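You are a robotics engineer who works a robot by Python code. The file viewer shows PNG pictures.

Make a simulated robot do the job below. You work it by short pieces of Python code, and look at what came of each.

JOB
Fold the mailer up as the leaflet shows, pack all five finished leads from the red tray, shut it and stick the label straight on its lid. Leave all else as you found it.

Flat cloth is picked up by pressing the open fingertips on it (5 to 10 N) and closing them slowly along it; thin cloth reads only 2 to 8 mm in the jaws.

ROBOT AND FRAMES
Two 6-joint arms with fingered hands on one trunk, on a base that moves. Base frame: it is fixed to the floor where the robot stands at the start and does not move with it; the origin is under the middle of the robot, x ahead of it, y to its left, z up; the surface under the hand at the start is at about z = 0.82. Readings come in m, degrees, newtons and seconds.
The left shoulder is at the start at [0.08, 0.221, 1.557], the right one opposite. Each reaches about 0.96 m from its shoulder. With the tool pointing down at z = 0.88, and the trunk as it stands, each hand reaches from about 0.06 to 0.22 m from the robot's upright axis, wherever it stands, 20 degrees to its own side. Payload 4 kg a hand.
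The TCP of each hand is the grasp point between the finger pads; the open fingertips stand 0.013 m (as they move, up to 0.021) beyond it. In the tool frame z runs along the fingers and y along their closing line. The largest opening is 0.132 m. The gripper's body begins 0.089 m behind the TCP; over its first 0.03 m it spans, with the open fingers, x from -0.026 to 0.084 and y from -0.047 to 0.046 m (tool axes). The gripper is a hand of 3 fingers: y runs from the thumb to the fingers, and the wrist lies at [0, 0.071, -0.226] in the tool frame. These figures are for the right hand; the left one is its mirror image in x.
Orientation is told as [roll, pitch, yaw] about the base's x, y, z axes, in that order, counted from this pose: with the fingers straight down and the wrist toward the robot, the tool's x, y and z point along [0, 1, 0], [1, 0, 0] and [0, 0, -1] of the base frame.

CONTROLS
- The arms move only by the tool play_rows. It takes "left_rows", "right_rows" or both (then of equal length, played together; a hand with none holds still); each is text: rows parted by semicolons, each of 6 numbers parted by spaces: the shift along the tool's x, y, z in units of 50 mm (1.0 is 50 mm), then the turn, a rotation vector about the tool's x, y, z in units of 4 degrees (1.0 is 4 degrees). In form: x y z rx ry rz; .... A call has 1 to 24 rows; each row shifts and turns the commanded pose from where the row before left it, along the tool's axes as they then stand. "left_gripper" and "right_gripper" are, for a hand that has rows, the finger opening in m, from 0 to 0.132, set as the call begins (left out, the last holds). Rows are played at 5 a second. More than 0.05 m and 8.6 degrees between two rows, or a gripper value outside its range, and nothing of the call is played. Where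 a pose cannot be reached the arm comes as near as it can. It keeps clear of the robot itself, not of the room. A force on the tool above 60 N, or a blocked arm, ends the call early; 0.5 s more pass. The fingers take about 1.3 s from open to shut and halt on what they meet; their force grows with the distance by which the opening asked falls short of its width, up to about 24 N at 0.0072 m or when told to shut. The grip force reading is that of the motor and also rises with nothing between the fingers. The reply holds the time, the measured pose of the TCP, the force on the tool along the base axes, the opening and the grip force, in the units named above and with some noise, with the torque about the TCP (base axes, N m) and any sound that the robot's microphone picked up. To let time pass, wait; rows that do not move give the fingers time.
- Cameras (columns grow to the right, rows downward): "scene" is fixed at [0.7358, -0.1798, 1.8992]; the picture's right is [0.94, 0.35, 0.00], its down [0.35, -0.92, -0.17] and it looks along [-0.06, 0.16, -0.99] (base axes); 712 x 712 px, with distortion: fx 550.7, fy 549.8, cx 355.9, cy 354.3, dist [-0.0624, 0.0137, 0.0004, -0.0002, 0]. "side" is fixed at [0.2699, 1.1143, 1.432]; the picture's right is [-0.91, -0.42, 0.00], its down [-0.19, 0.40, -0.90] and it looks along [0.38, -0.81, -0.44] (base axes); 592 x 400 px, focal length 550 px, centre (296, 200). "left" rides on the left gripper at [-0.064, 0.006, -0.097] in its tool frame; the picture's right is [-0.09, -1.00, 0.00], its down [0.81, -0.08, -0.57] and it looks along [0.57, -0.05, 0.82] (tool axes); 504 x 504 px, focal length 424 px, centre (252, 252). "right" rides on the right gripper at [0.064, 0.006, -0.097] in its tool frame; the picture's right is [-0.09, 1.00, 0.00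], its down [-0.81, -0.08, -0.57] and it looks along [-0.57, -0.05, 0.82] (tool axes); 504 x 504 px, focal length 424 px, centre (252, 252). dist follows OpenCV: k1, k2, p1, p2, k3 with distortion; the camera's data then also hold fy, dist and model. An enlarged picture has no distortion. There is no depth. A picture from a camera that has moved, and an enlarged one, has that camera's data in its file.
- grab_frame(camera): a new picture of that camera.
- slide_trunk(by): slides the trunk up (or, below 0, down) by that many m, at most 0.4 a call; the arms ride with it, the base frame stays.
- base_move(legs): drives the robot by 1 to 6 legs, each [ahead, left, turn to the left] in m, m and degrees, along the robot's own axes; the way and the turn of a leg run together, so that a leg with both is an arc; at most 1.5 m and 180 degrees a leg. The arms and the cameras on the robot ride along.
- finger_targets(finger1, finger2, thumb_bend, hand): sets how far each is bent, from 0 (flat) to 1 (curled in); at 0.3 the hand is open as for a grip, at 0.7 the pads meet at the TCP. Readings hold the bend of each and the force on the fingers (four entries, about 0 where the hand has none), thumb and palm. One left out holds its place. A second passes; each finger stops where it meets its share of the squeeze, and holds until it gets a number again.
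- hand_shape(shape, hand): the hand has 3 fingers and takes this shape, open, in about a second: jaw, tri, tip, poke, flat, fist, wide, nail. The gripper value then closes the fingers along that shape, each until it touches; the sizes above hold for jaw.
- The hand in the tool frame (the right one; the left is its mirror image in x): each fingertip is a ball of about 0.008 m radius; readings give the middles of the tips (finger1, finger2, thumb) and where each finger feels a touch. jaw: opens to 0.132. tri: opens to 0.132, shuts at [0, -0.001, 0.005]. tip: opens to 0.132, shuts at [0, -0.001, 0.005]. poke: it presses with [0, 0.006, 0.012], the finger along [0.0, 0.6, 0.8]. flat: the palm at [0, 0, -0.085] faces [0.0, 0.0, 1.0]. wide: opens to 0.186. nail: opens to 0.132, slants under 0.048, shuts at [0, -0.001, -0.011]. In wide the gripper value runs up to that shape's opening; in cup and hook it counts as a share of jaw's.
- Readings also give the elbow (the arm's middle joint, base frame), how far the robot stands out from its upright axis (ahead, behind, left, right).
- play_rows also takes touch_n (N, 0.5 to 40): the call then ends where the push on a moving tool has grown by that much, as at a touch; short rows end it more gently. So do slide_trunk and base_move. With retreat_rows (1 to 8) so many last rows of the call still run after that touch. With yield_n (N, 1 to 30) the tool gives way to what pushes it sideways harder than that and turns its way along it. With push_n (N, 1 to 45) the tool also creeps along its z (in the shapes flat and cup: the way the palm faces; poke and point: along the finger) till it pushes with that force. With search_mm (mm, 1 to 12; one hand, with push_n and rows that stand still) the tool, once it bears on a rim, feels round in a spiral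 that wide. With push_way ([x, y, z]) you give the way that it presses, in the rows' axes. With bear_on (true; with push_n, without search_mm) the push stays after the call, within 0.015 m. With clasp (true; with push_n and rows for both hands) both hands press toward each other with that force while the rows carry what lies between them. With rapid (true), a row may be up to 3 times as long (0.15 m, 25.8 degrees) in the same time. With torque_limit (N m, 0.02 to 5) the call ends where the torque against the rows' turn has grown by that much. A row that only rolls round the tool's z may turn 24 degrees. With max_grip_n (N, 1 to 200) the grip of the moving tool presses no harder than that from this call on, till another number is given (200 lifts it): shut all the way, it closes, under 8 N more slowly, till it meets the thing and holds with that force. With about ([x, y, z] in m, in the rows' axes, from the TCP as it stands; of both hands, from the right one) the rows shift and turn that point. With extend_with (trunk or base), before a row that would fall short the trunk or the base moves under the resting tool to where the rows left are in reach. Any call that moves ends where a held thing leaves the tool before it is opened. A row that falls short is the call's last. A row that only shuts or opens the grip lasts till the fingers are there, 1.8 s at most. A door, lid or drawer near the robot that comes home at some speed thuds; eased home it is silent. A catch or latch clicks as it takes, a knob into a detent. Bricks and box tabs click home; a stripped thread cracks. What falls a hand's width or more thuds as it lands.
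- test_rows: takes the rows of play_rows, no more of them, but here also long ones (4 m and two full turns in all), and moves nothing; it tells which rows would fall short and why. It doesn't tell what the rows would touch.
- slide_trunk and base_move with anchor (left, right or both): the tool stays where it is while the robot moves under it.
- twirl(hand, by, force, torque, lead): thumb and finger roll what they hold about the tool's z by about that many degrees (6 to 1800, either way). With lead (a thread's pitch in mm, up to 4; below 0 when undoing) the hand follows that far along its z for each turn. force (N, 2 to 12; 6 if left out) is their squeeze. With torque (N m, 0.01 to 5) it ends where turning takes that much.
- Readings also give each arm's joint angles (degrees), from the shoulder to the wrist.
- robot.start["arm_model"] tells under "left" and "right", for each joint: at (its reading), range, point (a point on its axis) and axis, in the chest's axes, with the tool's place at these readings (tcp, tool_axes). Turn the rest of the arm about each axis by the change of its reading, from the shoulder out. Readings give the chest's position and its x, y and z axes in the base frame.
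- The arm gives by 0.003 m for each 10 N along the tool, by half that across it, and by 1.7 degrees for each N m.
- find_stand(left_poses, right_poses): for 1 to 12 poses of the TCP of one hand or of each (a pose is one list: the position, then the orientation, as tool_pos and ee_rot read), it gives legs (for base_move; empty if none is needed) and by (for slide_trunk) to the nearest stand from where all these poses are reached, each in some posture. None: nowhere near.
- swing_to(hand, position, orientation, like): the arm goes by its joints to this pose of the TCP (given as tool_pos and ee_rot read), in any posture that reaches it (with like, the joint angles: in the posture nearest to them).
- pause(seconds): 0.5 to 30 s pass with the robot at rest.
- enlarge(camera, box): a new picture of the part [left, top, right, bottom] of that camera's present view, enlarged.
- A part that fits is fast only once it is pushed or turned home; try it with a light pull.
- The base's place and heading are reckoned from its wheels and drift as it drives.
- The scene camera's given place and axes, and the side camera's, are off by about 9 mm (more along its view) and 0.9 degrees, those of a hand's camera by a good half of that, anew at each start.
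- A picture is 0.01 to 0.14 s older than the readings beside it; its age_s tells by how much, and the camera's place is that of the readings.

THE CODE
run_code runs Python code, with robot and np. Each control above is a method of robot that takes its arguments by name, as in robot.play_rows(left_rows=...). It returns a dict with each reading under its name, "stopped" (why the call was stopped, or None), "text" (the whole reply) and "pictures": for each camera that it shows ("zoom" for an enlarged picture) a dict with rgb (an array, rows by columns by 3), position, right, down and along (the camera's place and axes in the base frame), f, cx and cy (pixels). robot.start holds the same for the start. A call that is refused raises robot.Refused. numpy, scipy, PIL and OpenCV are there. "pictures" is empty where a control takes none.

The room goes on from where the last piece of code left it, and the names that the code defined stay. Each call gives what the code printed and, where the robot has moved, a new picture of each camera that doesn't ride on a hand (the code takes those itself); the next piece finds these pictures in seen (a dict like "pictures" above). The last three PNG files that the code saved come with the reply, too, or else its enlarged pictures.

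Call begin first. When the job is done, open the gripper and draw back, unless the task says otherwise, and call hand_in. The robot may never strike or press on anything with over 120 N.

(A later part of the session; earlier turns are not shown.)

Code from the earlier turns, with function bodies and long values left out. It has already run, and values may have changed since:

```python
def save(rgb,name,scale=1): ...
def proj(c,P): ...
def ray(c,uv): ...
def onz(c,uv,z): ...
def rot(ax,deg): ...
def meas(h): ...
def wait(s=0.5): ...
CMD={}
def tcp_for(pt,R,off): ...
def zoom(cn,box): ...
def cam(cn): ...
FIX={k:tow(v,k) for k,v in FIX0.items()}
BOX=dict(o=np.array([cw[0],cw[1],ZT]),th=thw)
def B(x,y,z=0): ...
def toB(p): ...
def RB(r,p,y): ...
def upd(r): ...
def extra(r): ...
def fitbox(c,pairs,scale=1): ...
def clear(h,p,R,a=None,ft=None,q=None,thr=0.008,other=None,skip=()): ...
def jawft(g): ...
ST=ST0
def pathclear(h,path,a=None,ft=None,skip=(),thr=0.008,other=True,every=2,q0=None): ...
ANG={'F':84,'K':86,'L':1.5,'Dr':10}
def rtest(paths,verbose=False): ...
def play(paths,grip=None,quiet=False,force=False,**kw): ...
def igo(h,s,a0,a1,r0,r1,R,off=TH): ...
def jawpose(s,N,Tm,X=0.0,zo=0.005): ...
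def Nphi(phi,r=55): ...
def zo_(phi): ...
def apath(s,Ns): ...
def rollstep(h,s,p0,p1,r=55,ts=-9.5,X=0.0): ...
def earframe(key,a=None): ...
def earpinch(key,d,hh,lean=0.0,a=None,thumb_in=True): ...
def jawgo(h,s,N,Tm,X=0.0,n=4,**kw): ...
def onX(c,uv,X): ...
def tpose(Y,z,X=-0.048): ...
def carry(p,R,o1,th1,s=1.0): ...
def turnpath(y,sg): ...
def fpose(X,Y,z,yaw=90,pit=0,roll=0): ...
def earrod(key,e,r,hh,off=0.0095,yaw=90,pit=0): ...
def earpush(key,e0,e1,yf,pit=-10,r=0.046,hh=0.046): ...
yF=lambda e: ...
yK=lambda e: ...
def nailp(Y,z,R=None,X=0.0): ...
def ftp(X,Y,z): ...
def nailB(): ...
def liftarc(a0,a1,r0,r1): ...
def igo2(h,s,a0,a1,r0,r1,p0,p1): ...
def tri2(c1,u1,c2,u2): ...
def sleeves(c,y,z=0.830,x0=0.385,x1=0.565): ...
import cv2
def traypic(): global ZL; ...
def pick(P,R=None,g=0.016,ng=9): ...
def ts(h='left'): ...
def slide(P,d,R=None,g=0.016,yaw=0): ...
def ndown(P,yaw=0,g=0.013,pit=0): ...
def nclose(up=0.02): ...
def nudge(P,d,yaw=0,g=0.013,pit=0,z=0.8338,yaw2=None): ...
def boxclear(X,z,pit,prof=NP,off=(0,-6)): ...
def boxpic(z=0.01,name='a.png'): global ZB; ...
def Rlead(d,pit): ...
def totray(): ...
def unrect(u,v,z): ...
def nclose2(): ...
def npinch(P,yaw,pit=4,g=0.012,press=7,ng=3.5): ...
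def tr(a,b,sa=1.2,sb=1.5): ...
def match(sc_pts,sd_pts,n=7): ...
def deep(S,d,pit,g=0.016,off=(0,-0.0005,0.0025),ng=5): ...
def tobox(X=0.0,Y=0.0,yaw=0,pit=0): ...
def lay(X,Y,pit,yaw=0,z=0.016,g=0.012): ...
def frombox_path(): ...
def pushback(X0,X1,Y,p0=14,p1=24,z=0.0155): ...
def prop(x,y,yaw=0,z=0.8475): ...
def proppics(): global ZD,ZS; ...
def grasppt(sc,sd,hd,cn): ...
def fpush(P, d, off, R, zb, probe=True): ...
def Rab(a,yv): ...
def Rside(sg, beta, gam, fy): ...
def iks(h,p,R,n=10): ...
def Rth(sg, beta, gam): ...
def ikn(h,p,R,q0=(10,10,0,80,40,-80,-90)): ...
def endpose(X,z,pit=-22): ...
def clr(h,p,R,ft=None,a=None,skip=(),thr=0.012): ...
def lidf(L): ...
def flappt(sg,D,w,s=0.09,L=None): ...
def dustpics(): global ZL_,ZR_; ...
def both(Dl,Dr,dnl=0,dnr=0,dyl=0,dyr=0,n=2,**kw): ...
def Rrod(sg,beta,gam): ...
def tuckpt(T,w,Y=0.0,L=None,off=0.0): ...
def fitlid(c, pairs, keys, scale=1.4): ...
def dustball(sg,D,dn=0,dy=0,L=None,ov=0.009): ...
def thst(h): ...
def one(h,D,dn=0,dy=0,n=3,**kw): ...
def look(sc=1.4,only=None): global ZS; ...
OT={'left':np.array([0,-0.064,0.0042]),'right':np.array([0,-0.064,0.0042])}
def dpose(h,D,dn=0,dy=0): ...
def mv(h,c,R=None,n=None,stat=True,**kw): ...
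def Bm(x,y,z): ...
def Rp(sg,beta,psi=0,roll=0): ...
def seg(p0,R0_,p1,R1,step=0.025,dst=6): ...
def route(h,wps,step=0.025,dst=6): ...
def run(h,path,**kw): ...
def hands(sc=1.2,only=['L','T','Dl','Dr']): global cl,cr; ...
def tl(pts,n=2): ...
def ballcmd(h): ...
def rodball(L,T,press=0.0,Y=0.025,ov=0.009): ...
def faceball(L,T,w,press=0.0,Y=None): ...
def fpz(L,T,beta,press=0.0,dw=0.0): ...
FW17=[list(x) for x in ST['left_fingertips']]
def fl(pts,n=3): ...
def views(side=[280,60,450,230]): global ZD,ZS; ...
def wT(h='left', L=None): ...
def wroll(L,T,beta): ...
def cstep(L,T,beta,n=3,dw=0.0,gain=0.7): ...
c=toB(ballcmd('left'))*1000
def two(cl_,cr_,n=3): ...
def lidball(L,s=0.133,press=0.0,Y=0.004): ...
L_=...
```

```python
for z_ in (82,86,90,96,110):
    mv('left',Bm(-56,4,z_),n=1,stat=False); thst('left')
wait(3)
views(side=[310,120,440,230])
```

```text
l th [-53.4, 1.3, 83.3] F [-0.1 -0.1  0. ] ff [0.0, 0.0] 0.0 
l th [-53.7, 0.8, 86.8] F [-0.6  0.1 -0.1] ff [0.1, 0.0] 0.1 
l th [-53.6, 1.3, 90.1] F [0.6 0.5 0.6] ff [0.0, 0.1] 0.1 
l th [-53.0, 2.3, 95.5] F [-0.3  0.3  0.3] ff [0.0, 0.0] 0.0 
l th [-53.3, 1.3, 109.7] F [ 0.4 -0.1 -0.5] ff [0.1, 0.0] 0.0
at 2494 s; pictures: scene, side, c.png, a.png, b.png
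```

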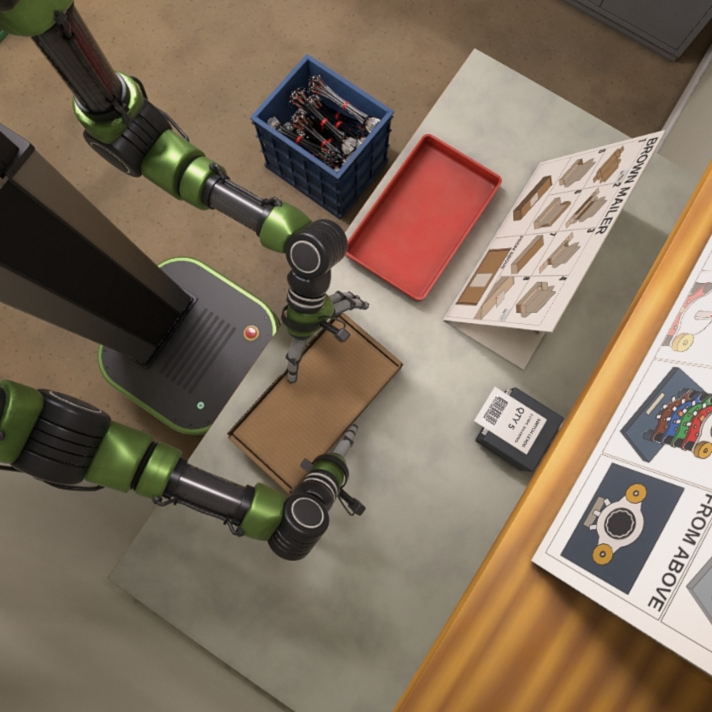

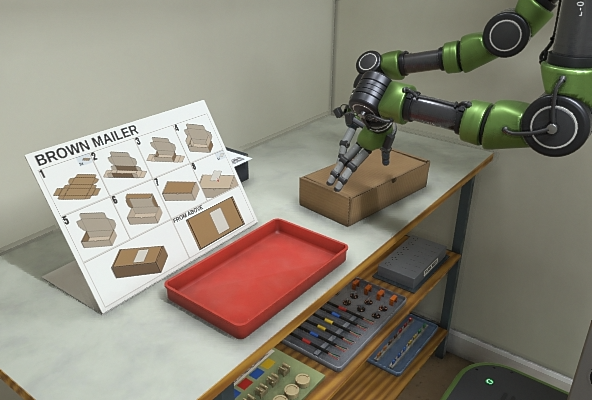

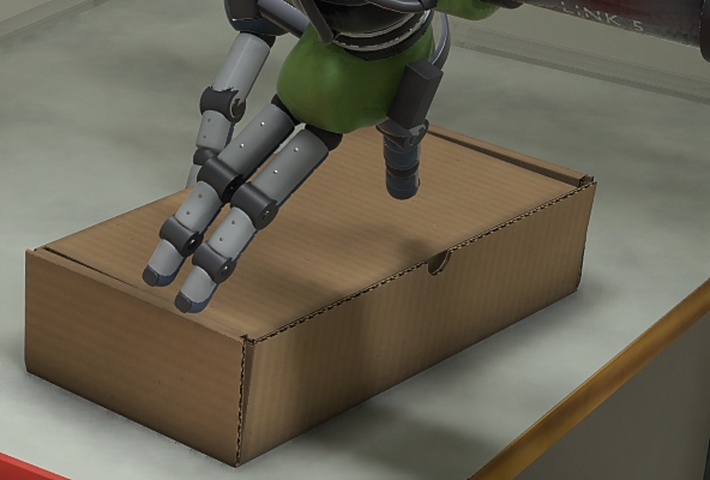

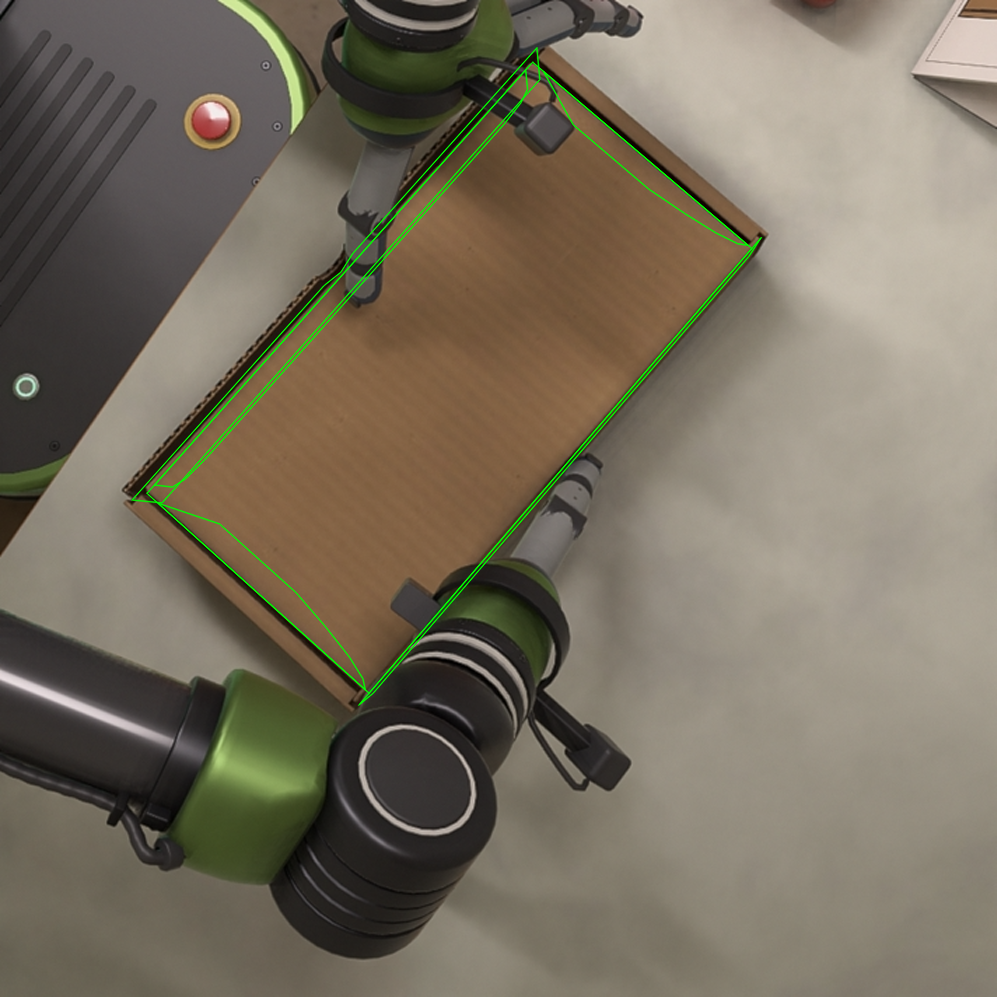

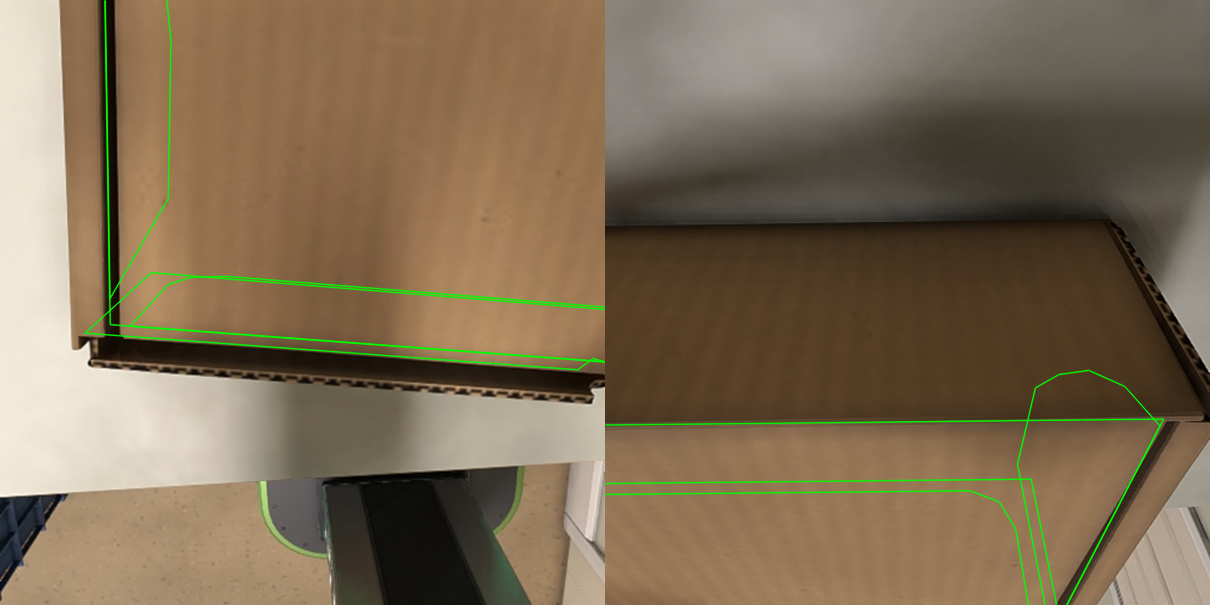

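```python
R45=Rp(1,52)
pl=route('left',[(tcp_for(Bm(-104,5,105),R45,OT['left']),R45),(tcp_for(Bm(-100,5,54),R45,OT['left']),R45)],step=0.015)
print(rtest({'left':pl})[:100]); ANG['L']=93; ANG['T']=87
pathclear('left',pl,ft=FW17)
run('left',pl)
for X_,Xr in ((-94,86),(-91,85.5),(-89,85),(-87,84.5),(-85,84),(-83.5,83)):
    two(Bm(X_,5,54),Bm(Xr,3,62),n=1)
    if ST['left_finger forces'][4]>5: break
views(side=[310,120,440,230])
```

```text
every row is in reach
left fingertips at the last pose, as now bent (base frame): [[0.625, 0.094, 0.
path left err 0 qmin [  3. -24.   0.  97.  44. -81.  40.] qmax [  7. -13.   0. 107.  56. -64.  68.] {}
l th [-90.9, 2.4, 53.6] F [-0.9 -0.2 -0.5] ff [0.1, 0.0] 0.0 
r th [87.6, 2.4, 60.2] F [-0.2  0.7  0. ] ff [0.1, 0.0] 0.1 
l th [-88.6, 2.9, 54.0] F [-1.1  0.6  0.4] ff [0.0, 0.1] 0.4 n [8.1, -1.0, 0.0] tool [-6.9, -1.4, 4.4]
r th [87.6, 2.4, 60.3] F [ 1.2 -0.9 -0.4] ff [0.0, 0.0] 0.0 
l th [-87.2, 2.6, 52.7] F [-1.7  1.1 -0.8] ff [0.0, 0.0] 1.5 n [8.5, -0.3, 0.7] tool [-7.6, -0.7, 4.1]
r th [85.9, 2.5, 60.9] F [ 1.6 -0.5  0.8] ff [0.0, 0.1] 1.1 n [-7.7, -0.3, -0.7] tool [-7.4, -1.8, 1.3]
l th [-87.7, 0.8, 54.3] F [-1.4 -0.1 -0.6] ff [0.0, 0.1] 2.6 n [7.1, -0.0, 0.9] tool [-6.1, -1.8, 2.1]
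r th [86.3, 1.4, 60.8] F [ 1.2 -1.4  0.1] ff [0.0, 0.1] 2.6 n [-7.1, 0.3, -1.2] tool [-6.6, -1.4, 2.0]
l th [-85.9, 2.1, 53.7] F [-3.3  0.6 -1.3] ff [0.0, 0.0] 4.1 n [7.2, -0.2, 0.9] tool [-5.9, -0.9, 2.3]
r th [87.1, 2.9, 61.7] F [ 3.7 -0.3 -1.3] ff [0.1, 0.0] 3.8 n [-6.8, -0.9, -0.6] tool [-6.7, -1.8, 0.3]
l th [-85.0, 1.5, 54.0] F [-4.4  0.4 -0.9] ff [0.0, 0.0] 4.3 n [8.0, 0.3, 0.5] tool [-6.3, -0.4, 3.2]
r th [86.1, 1.5, 61.6] F [ 4.5  0.4 -0.5] ff [0.0, 0.0] 4.4 n [-7.8, -0.1, 0.0] tool [-7.7, -1.2, 0.5]
at 2503 s; pictures: scene, side, c.png, a.png, b.png
```

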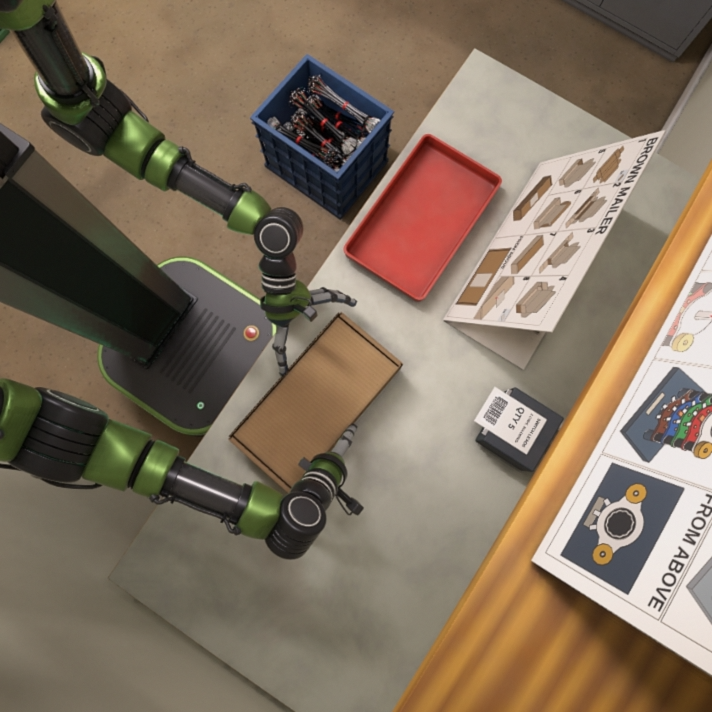

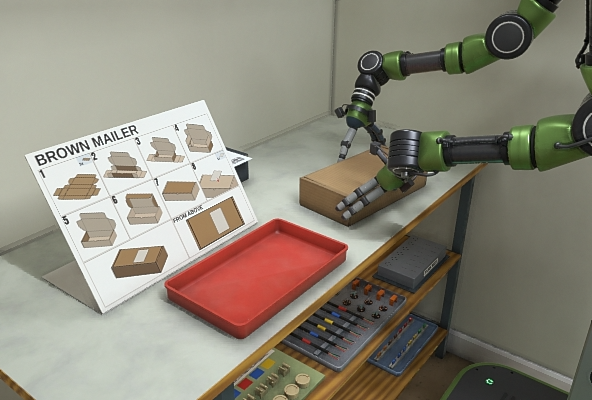

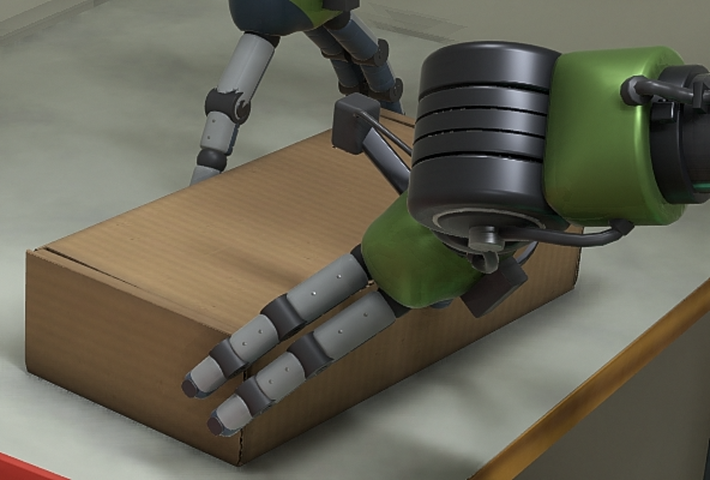

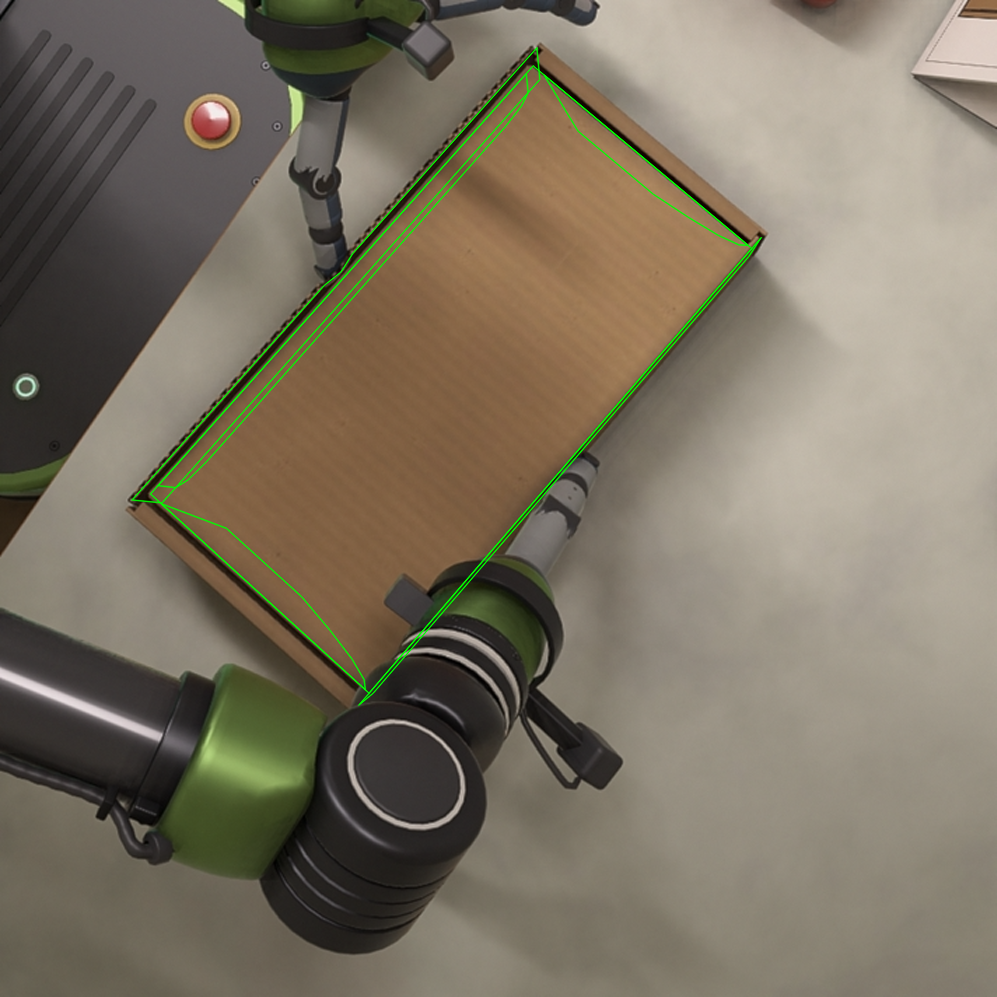

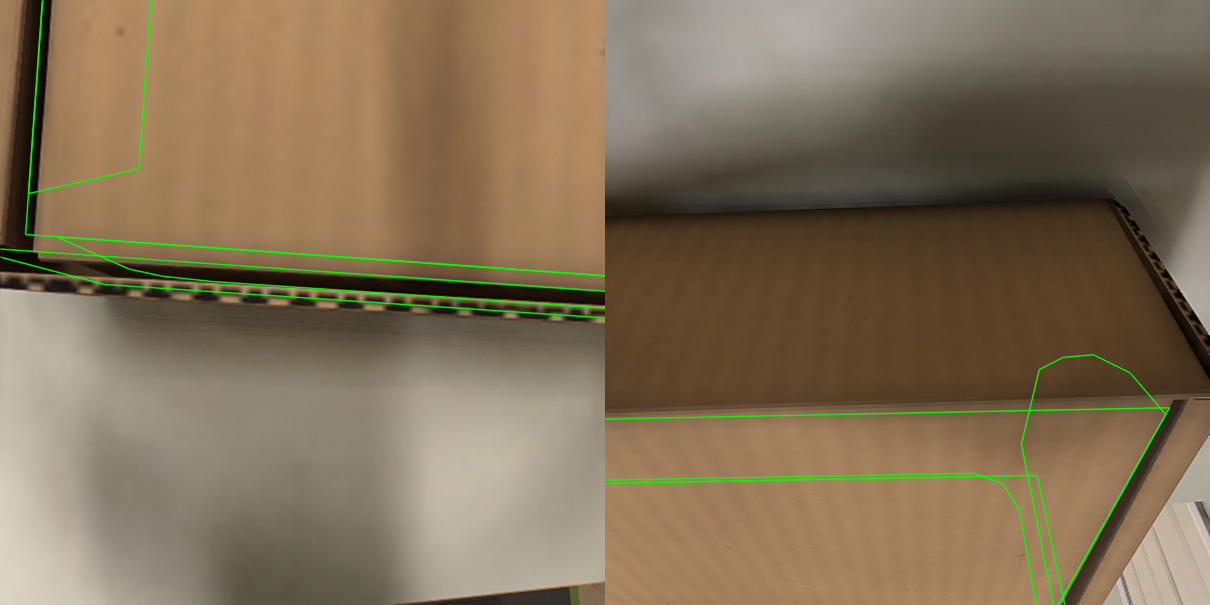

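```python
two(Bm(-82.3,5,54),Bm(83,3,62),n=1)
two(Bm(-90,5,54),Bm(86.5,3,62),n=2)
two(Bm(-104,5,58),Bm(102,3,64),n=2)
run('right',route('right',[(CMD['right'][0]+np.array([0,0,0.08]),None),(Bm(90,-260,220),Rp(-1,70))]))
run('left',route('left',[(CMD['left'][0]+np.array([0,0,0.09]),None),(Bm(-60,200,230),Rp(1,60))]))
ZD=zoom('side',[290,130,440,240]); save(ZD['rgb'],'c.png',1.4)
ZS=zoom('scene',[195,300,465,570]); save(ZS['rgb'],'a.png',1.4)
ZLb=zoom('scene',[455,370,575,490]); save(ZLb['rgb'],'b.png',1.3)
```

```text
l th [-83.9, 0.5, 54.1] F [-3.7  0.1  0.9] ff [0.1, 0.1] 4.6 n [7.3, 0.3, 0.5] tool [-5.9, -0.3, 3.6]
r th [85.6, 2.5, 61.3] F [ 5.3  1.1 -1.1] ff [0.0, 0.0] 4.6 n [-6.3, -0.9, -0.2] tool [-6.8, -1.6, 0.5]
l th [-89.9, 3.5, 52.8] F [ 0.1  1.1 -0.2] ff [0.1, 0.1] 0.0 
r th [88.0, 2.3, 59.7] F [-0.1  0.3  0. ] ff [0.0, 0.2] 0.2 
l th [-103.6, 1.4, 56.8] F [-1.1 -0.3  0.1] ff [0.1, 0.0] 0.0 
r th [103.2, 1.0, 62.5] F [0.2 0.6 0.5] ff [0.1, 0.1] 0.1
at 2515 s; pictures: scene, side, c.png, a.png, b.png
```

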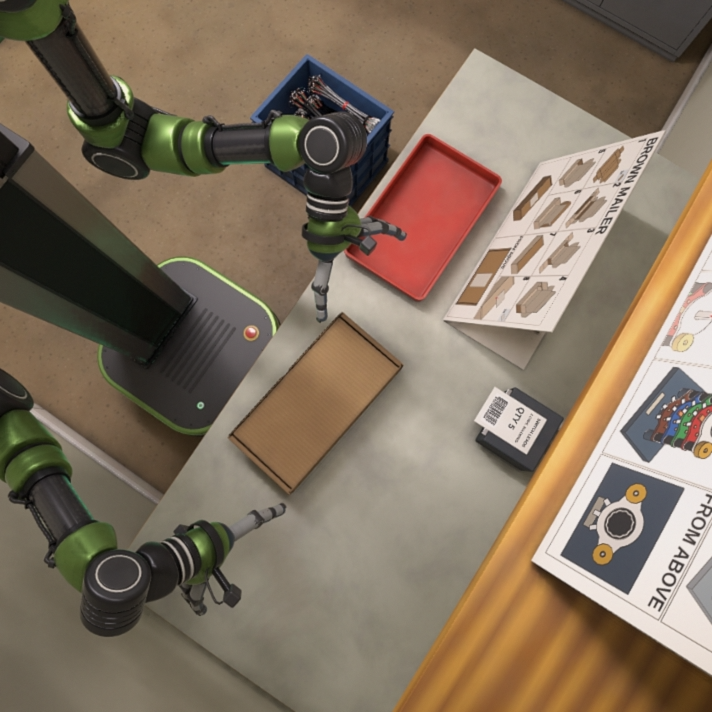

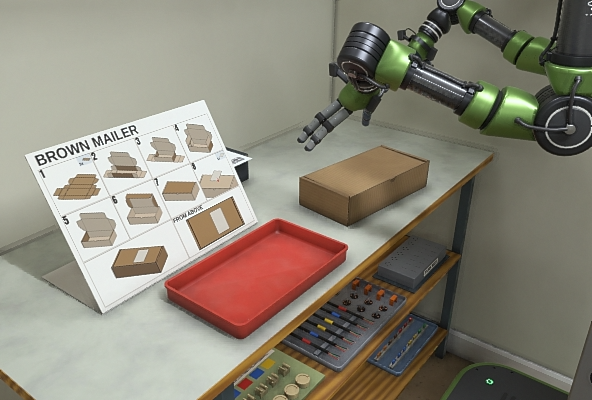

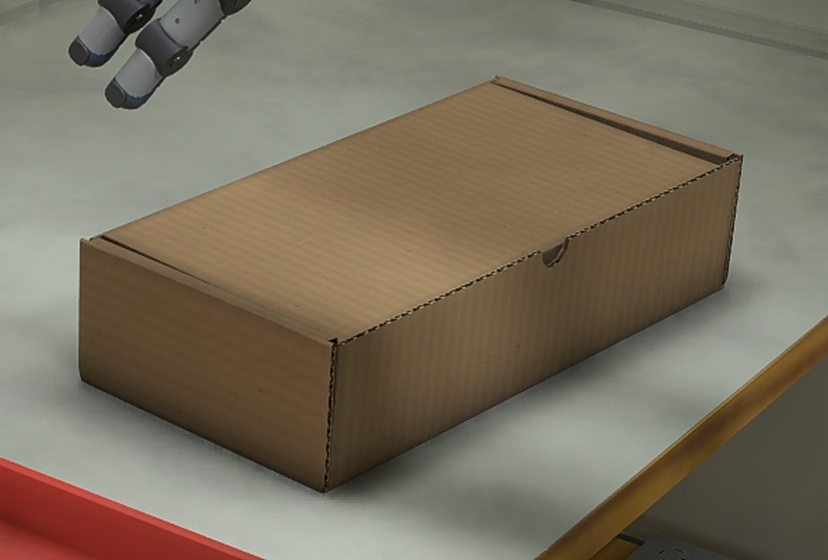

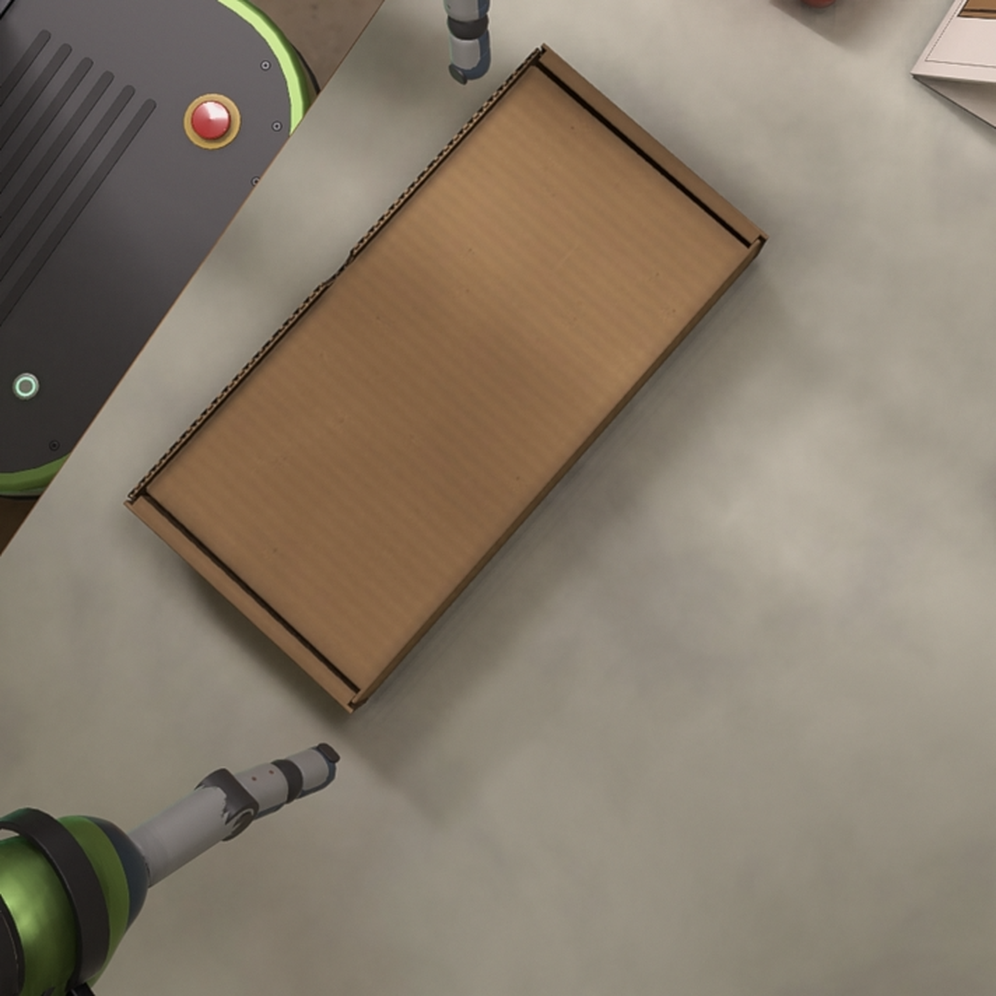

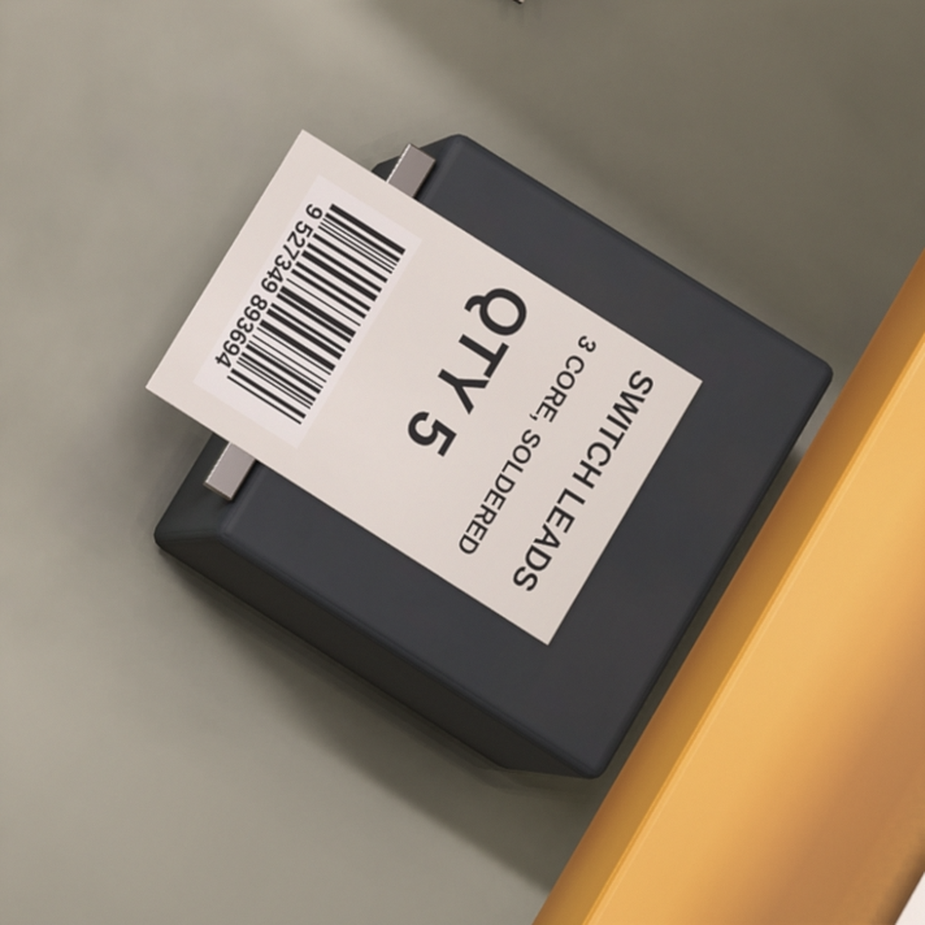

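```python
Z=zoom('side',[175,135,265,260]); save(Z['rgb'],'a.png',1.5)
print(ST['chest position'],ST['left_joint angles'],ST['right_joint angles'],meas('right')[0],ST['right_ft_force'])
LC=np.array([[303,129],[146,387],[548,644],[703,381]])
for z in (0.88,0.9,0.92): print(z,[onz(ZLb,(u+0.5)/1.3-0.5,z).round(4).tolist() for u in LC])
```

```text
[0.0015, -0.003, 1.5326] [22.4, -10.1, 0.0, 121.0, 50.1, -102.8, 64.2] [8.9, 3.4, 0.0, 108.4, 40.2, -91.9, 90.4] [ 0.5557 -0.2247  1.0403] [-0.55, 0.18, -0.3]
0.88 [[0.7689, 0.254, 0.88], [0.7691, 0.1771, 0.88], [0.8846, 0.1775, 0.88], [0.8846, 0.2545, 0.88]]
0.9 [[0.7657, 0.2493, 0.9], [0.766, 0.1739, 0.9], [0.8793, 0.1743, 0.9], [0.8792, 0.2497, 0.9]]
0.92 [[0.7626, 0.2446, 0.92], [0.7628, 0.1706, 0.92], [0.8739, 0.171, 0.92], [0.8738, 0.245, 0.92]]
at 2515 s; pictures: a.png
```

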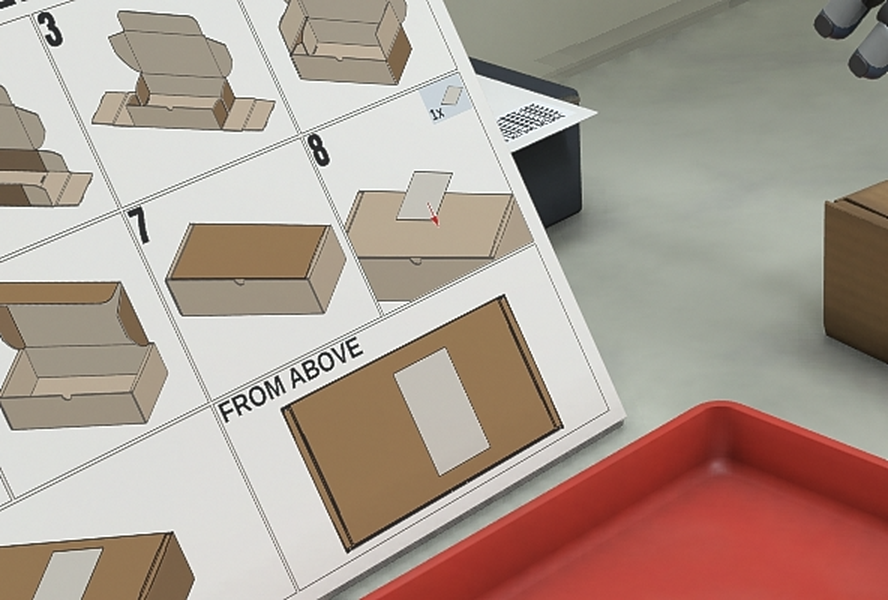

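```python
Zf=zoom('side',[205,192,267,254]); save(Zf['rgb'],'a.png',2.2); print(Zf['rgb'].shape)
Zs2=zoom('side',[215,135,275,195]); save(Zs2['rgb'],'b.png',2.2)
```

```text
(400, 592, 3)
at 2515 s; pictures: a.png, b.png
```

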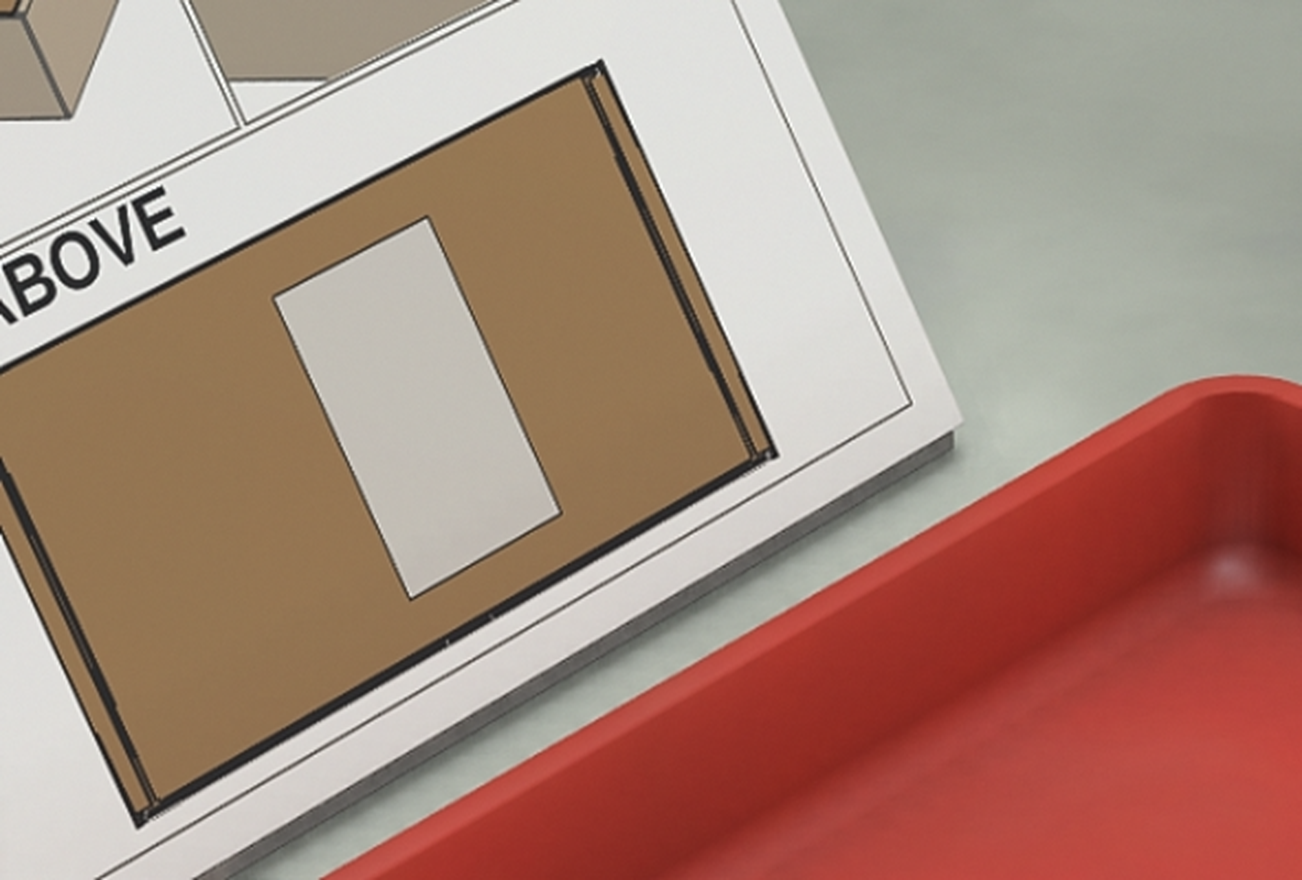

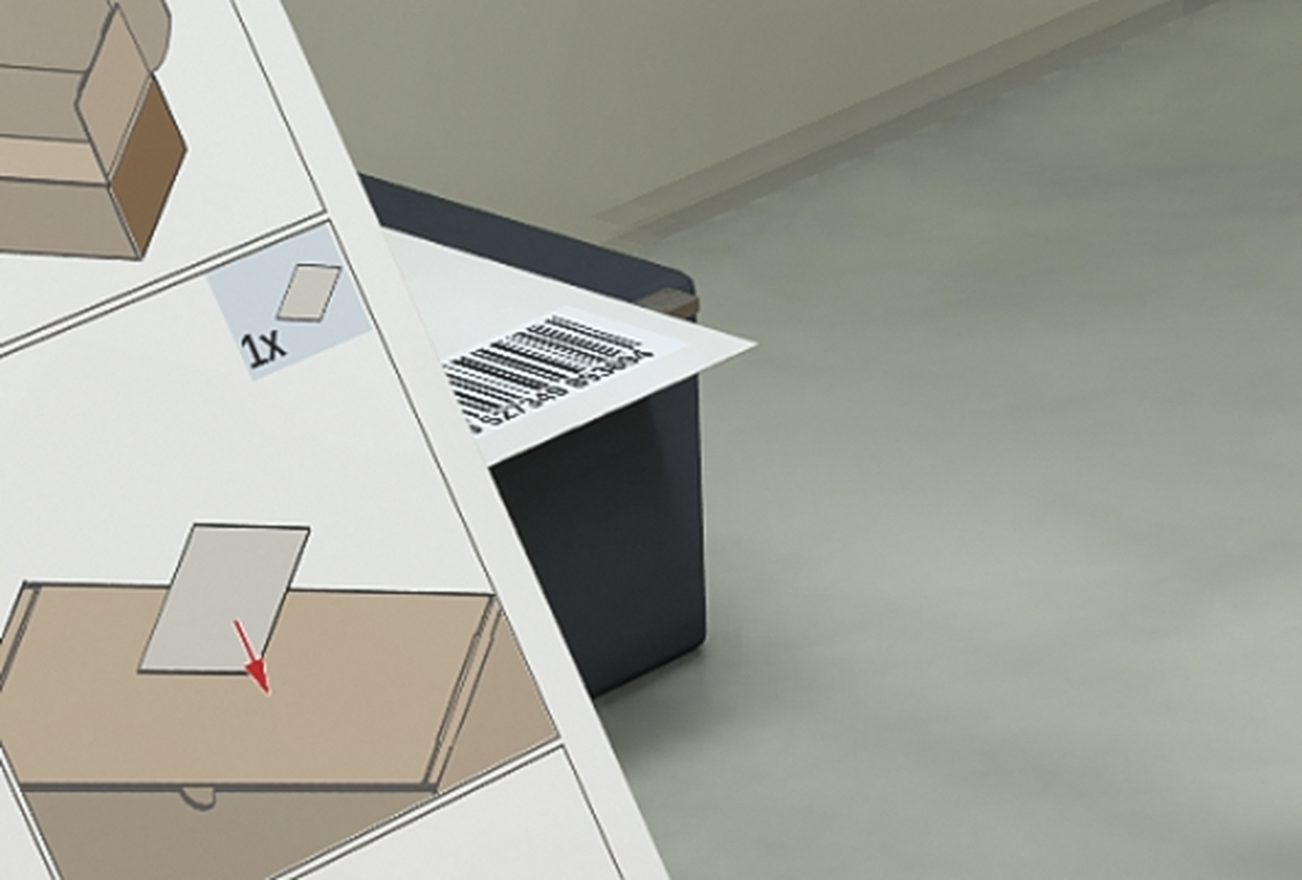

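```python
sdc=cam('side')
def tosd(c,u,sc): return proj(sdc,np.array(c['position'])+np.array(ray(c,(np.array(u,float)+0.5)/sc-0.5)).reshape(-1)[-3:])[0]
src=np.float32([tosd(Z,(281,409),1.5),tosd(Zf,(603,60),2.2),tosd(Zf,(778,457),2.2),tosd(Zf,(137,829),2.2)])
dst=np.float32([[79,159.5],[79,-159.5],[-79,-159.5],[-79,159.5]])
Hh=cv2.getPerspectiveTransform(src,dst)
pts=np.float32([tosd(Zf,u,2.2) for u in [(273,297),(429,216),(562,513),(411,600),(447,642),(492,617)]])
q=cv2.perspectiveTransform(pts[None],Hh)[0]; print(q.round(1), q[:4].mean(0))
print(tri2(ZLb,(np.array([146,387])+0.5)/1.3-0.5,Zs2,(np.array([758,344])+0.5)/2.2-0.5))
print(tri2(ZLb,(np.array([206,482])+0.5)/1.3-0.5,Zs2,(np.array([697,296])+0.5)/2.2-0.5))
```

```text
[[ 58.3  18.2]
 [ 58.1 -58.2]
 [-57.4 -58.6]
 [-57.7  17.3]
 [-76.8  10.6]
 [-77.2 -11.7]] [  0.3262 -20.3369]
(array([0.7666, 0.1745, 0.8961]), np.float64(5.000923584694865e-05))
(array([0.7911, 0.163 , 0.8953]), np.float64(0.00036432316570325076))
at 2515 s; pictures: none, as the robot has not moved
```

```python
ANG.update(L=93,T=87,Dl=91,Dr=93)
fitbox(ZS,[((-77.5,158,75),(543,45)),((-77.5,-158,75),(126,502)),((76,-158,76),(350,712)),((76,158,76),(768,237))],1.4)
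def Rf(pitch,yaw=0,roll=0):
    b=np.radians(pitch); return rot([0,0,1],yaw)@Rab(np.array([np.cos(b),0,-np.sin(b)]),np.array([np.sin(b),0,np.cos(b)]))@rot([0,0,1],roll)
print(FIX if 'FIX' in globals() else None)
PP=np.array([0.770,0.212,0.896])
print(iks('left',PP,Rf(0)))
print(clear('left',PP,Rf(0),None,jawft(0.03),None,0.03,None,()) if False else clr('left',PP,Rf(0),ft=jawft(0.03),thr=0.035))
print(clr('left',PP-[0.03,0,0],Rf(0),ft=jawft(0.03),thr=0.035))
print(ST['trunk travel left (down, up)'] if 'trunk travel left (down, up)' in ST else '')
```

```text
box [ 0.5019  0.0452 -8.2601] [ 0.8  1.1  0.6  0.5  0.6 -1.9 -2.   0.6]
{'scene': {'position': array([0.6056, 0.0089, 1.9179]), 'right': array([0.8368, 0.5476, 0.0061]), 'down': array([ 0.5406, -0.8242, -0.1689]), 'along': array([-0.0875,  0.1446, -0.9856]), 'f': 550.7, 'cx': 355.9, 'cy': 354.3, 'fy': 549.8, 'dist': array([-0.0624,  0.0137,  0.0004, -0.0002,  0.    ]), 'model': 'radial', 'age_s': 0.112}, 'side': {'position': array([-0.1156,  1.156 ,  1.4321]), 'right': array([-0.7949, -0.6067,  0.0129]), 'down': array([-0.2793,  0.347 , -0.8953]), 'along': array([ 0.5387, -0.7153, -0.4453]), 'f': 549.5, 'cx': 296.0, 'cy': 200.0, 'age_s': 0.077}}
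[]
({'palm/K': 28, 'cam/K': 33, 'flange/K': -3, 'wrist/K': 33, 'palm/L': 32, 'cam/L': 33, 'flange/L': 2, 'wrist/L': 16, 'wrist/eFl': 30, 'palm/eKl': 28, 'cam/eKl': 34, 'flange/eKl': -2, 'wrist/eKl': 18, 'palm/Dl': 34, 'flange/Dl': 2, 'wrist/Dl': 16, 'palm/Sl': 26, 'cam/Sl': 34, 'flange/Sl': -6, 'wrist/Sl': 10, 'palm/Il': 32, 'flange/Il': -1, 'wrist/Il': 12, 'thprox/table': 17, 'thdist/table': 19, 'palm/table': 33, 'f0dist/stand': 34, 'f0TIP/stand': 26, 'f1dist/stand': 34, 'f1TIP/stand': 26, 'thdist/stand': 11, 'thTIP/stand': 5}, [-1, 34, 0, 12, 18, 2, -17], 11.3)
({'palm/K': 3, 'cam/K': 4, 'flange/K': -8, 'palm/L': 10, 'cam/L': 4, 'flange/L': -3, 'wrist/L': 16, 'flange/eFl': 27, 'wrist/eFl': 18, 'palm/eKl': 4, 'cam/eKl': 10, 'flange/eKl': -10, 'wrist/eKl': 27, 'palm/Dl': 11, 'cam/Dl': 7, 'flange/Dl': -3, 'wrist/Dl': 16, 'palm/Sl': 1, 'cam/Sl': 10, 'flange/Sl': -14, 'wrist/Sl': 10, 'palm/Il': 8, 'cam/Il': 9, 'flange/Il': -7, 'wrist/Il': 11, 'thprox/table': 17, 'thdist/table': 19, 'palm/table': 33, 'f0TIP/stand': 29, 'f1TIP/stand': 29, 'thdist/stand': 26, 'thTIP/stand': 13}, [-1, 25, 0, 26, -26, -2, 27], 0.0)
[-0.786, 0.054]
at 2515 s; pictures: none, as the robot has not moved
```

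```python
r=upd(robot.hand_shape(shape='jaw',hand='left')); print(extra(r))
r=play({'left':[CMD['left']]*4},grip={'left':0.08},quiet=True); wait(0.5)
RPu=RB(0,-8,7)
print((np.array(jawft(0.08))@RPu.T@rot([0,0,1],BOX['th'])*1000).round(1))
pl=route('left',[(Bm(0,200,190),RB(0,-15,7)),(Bm(3,195,120),RPu),(Bm(3,192,50),RPu)])
res=pathclear('left',pl,ft=jawft(0.08),thr=0.02,every=1); print(len(pl),rtest({'left':pl[:24]})[:60])
for zc in (1.40,1.35,1.30):
    dz=ST['chest position'][2]-zc
    print(zc,[ikn('left',p+[0,0,dz],R,q0=(0,10,0,70,0,-30,0)) for p,R in ((PP,Rf(0)),(PP-[0.08,0,0],Rf(0)),(np.array([0.46,-0.09,0.94]),Rf(25,-8)))])
```

```text
[[ 49.3  -6.    1.7]
 [ 46.4  17.8   1.7]
 [-47.6  -5.8 -10.8]]
path left err 59 qmin [   2.   -7.    0.   61.   -2. -115.   -5.] qmax [  21.   20.    0.  119.   49. -107.   62.] {'f0TIP/Sl': 18, 'thdist/Sl': 17, 'thTIP/Sl': 19, 'thdist/eFl': 19, 'f0mid/Sl': 19, 'f0dist/Sl': 19, 'thprox/Sl': 18}
21 left hand would fall short: row 5, 6, 7, 8, 9, 10, 11, 12, 1
1.4 [([-1, 15, 0, 68, -1, -33, 2], 0.0), ([-1, 2, 0, 85, -1, -36, 2], 0.0), ([-54, -3, 0, 112, -18, -91, 42], 0.0)]
1.35 [([-1, 14, 0, 78, -1, -42, 1], 0.0), ([-1, 1, 0, 94, -1, -45, 1], 0.0), ([-54, -1, 0, 118, -18, -99, 40], 0.0)]
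1.3 [([-1, 13, 0, 87, -1, -50, 1], 0.0), ([-1, 1, 0, 102, -1, -53, 1], 0.0), ([-54, 3, 0, 123, -18, -107, 37], 0.0)]
at 2518 s; pictures: scene, side
```

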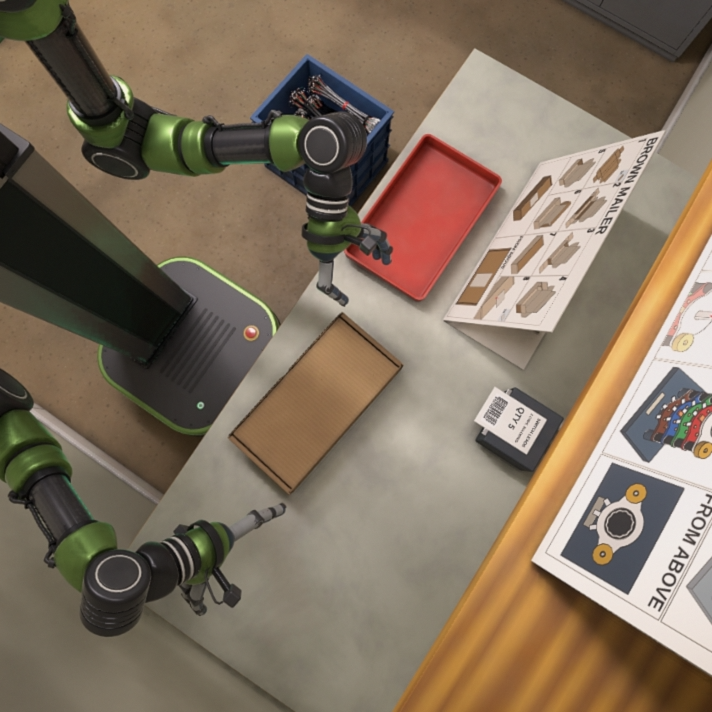

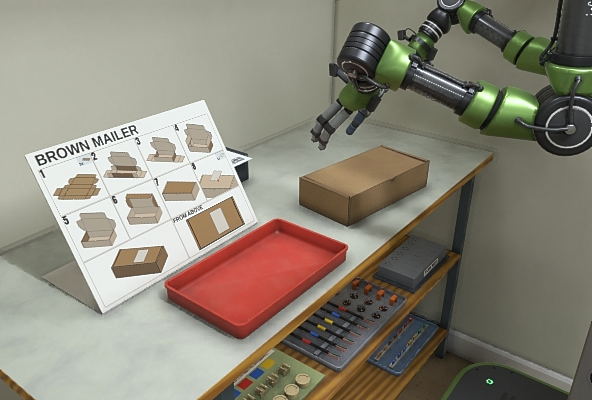

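```python
r=play({'left':[CMD['left']]*3},grip={'left':0.06},quiet=True); wait(0.5)
RPu=RB(0,-38,11)
print((np.array(jawft(0.06))@RPu.T@rot([0,0,1],BOX['th'])*1000).round(1))
pl=route('left',[(Bm(0,200,190),RB(0,-42,11)),(Bm(0,198,120),RPu),(Bm(0,196,44),RPu)])
res=pathclear('left',pl,ft=jawft(0.06),thr=0.02,every=1); print(len(pl),rtest({'left':pl[:24]})[:60])
pp=[(Bm(0,y,44),RPu) for y in np.arange(190,50,-10)]
print([ikn('left',*pp[i],q0=(0,10,0,70,0,-90,0)) for i in (0,-1)])
print(clr('left',Bm(0,174,44),RPu,ft=jawft(0.06),thr=0.012))
```

```text
[[ 34.7  -5.5  19.5]
 [ 30.1  18.1  19.5]
 [-27.8  -5.4 -27.2]]
path left err 0 qmin [   3.   -8.    0.   85.   -0. -111.   -0.] qmax [ 21.  -1.   0. 120.  47. -86.  61.] {'thprox/F': 15, 'thdist/F': 17, 'thprox/eFl': 15, 'thprox/Sl': 12, 'thdist/Sl': 13, 'thdist/eFl': 16, 'thprox/Il': 18, 'thdist/Il': 20, 'thdist/table': 17, 'thTIP/table': 9}
21 every row is in reach
left fingertips at the last pose, as n
[([2, -1, 0, 85, 0, -86, 1], 0.0), ([-19, -1, 0, 85, 1, -86, 21], 0.0)]
({'thTIP/base': 8, 'thprox/F': -6, 'thdist/F': -3, 'f0dist/L': 12, 'thprox/L': 1, 'thprox/T': 6, 'thdist/T': 7, 'thprox/eFl': -7, 'thdist/eFl': -6, 'thTIP/eFl': 3, 'f0mid/eKl': 11, 'f0dist/eKl': 4, 'f0TIP/eKl': 3, 'f0dist/Dl': 12, 'f0TIP/Dl': 12, 'thprox/Dl': 3, 'thdist/Dl': 6, 'f0mid/Sl': 5, 'f0dist/Sl': 1, 'f0TIP/Sl': 1, 'thprox/Sl': -10, 'thdist/Sl': -9, 'thTIP/Sl': 1, 'f0mid/Il': 10, 'f0dist/Il': 7, 'f0TIP/Il': 8, 'thprox/Il': -4, 'thdist/Il': -2, 'thTIP/Il': 8, 'thTIP/table': 9}, [-1, -1, 0, 85, 0, -86, 4], 0.0)
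at 2520 s; pictures: scene, side
```

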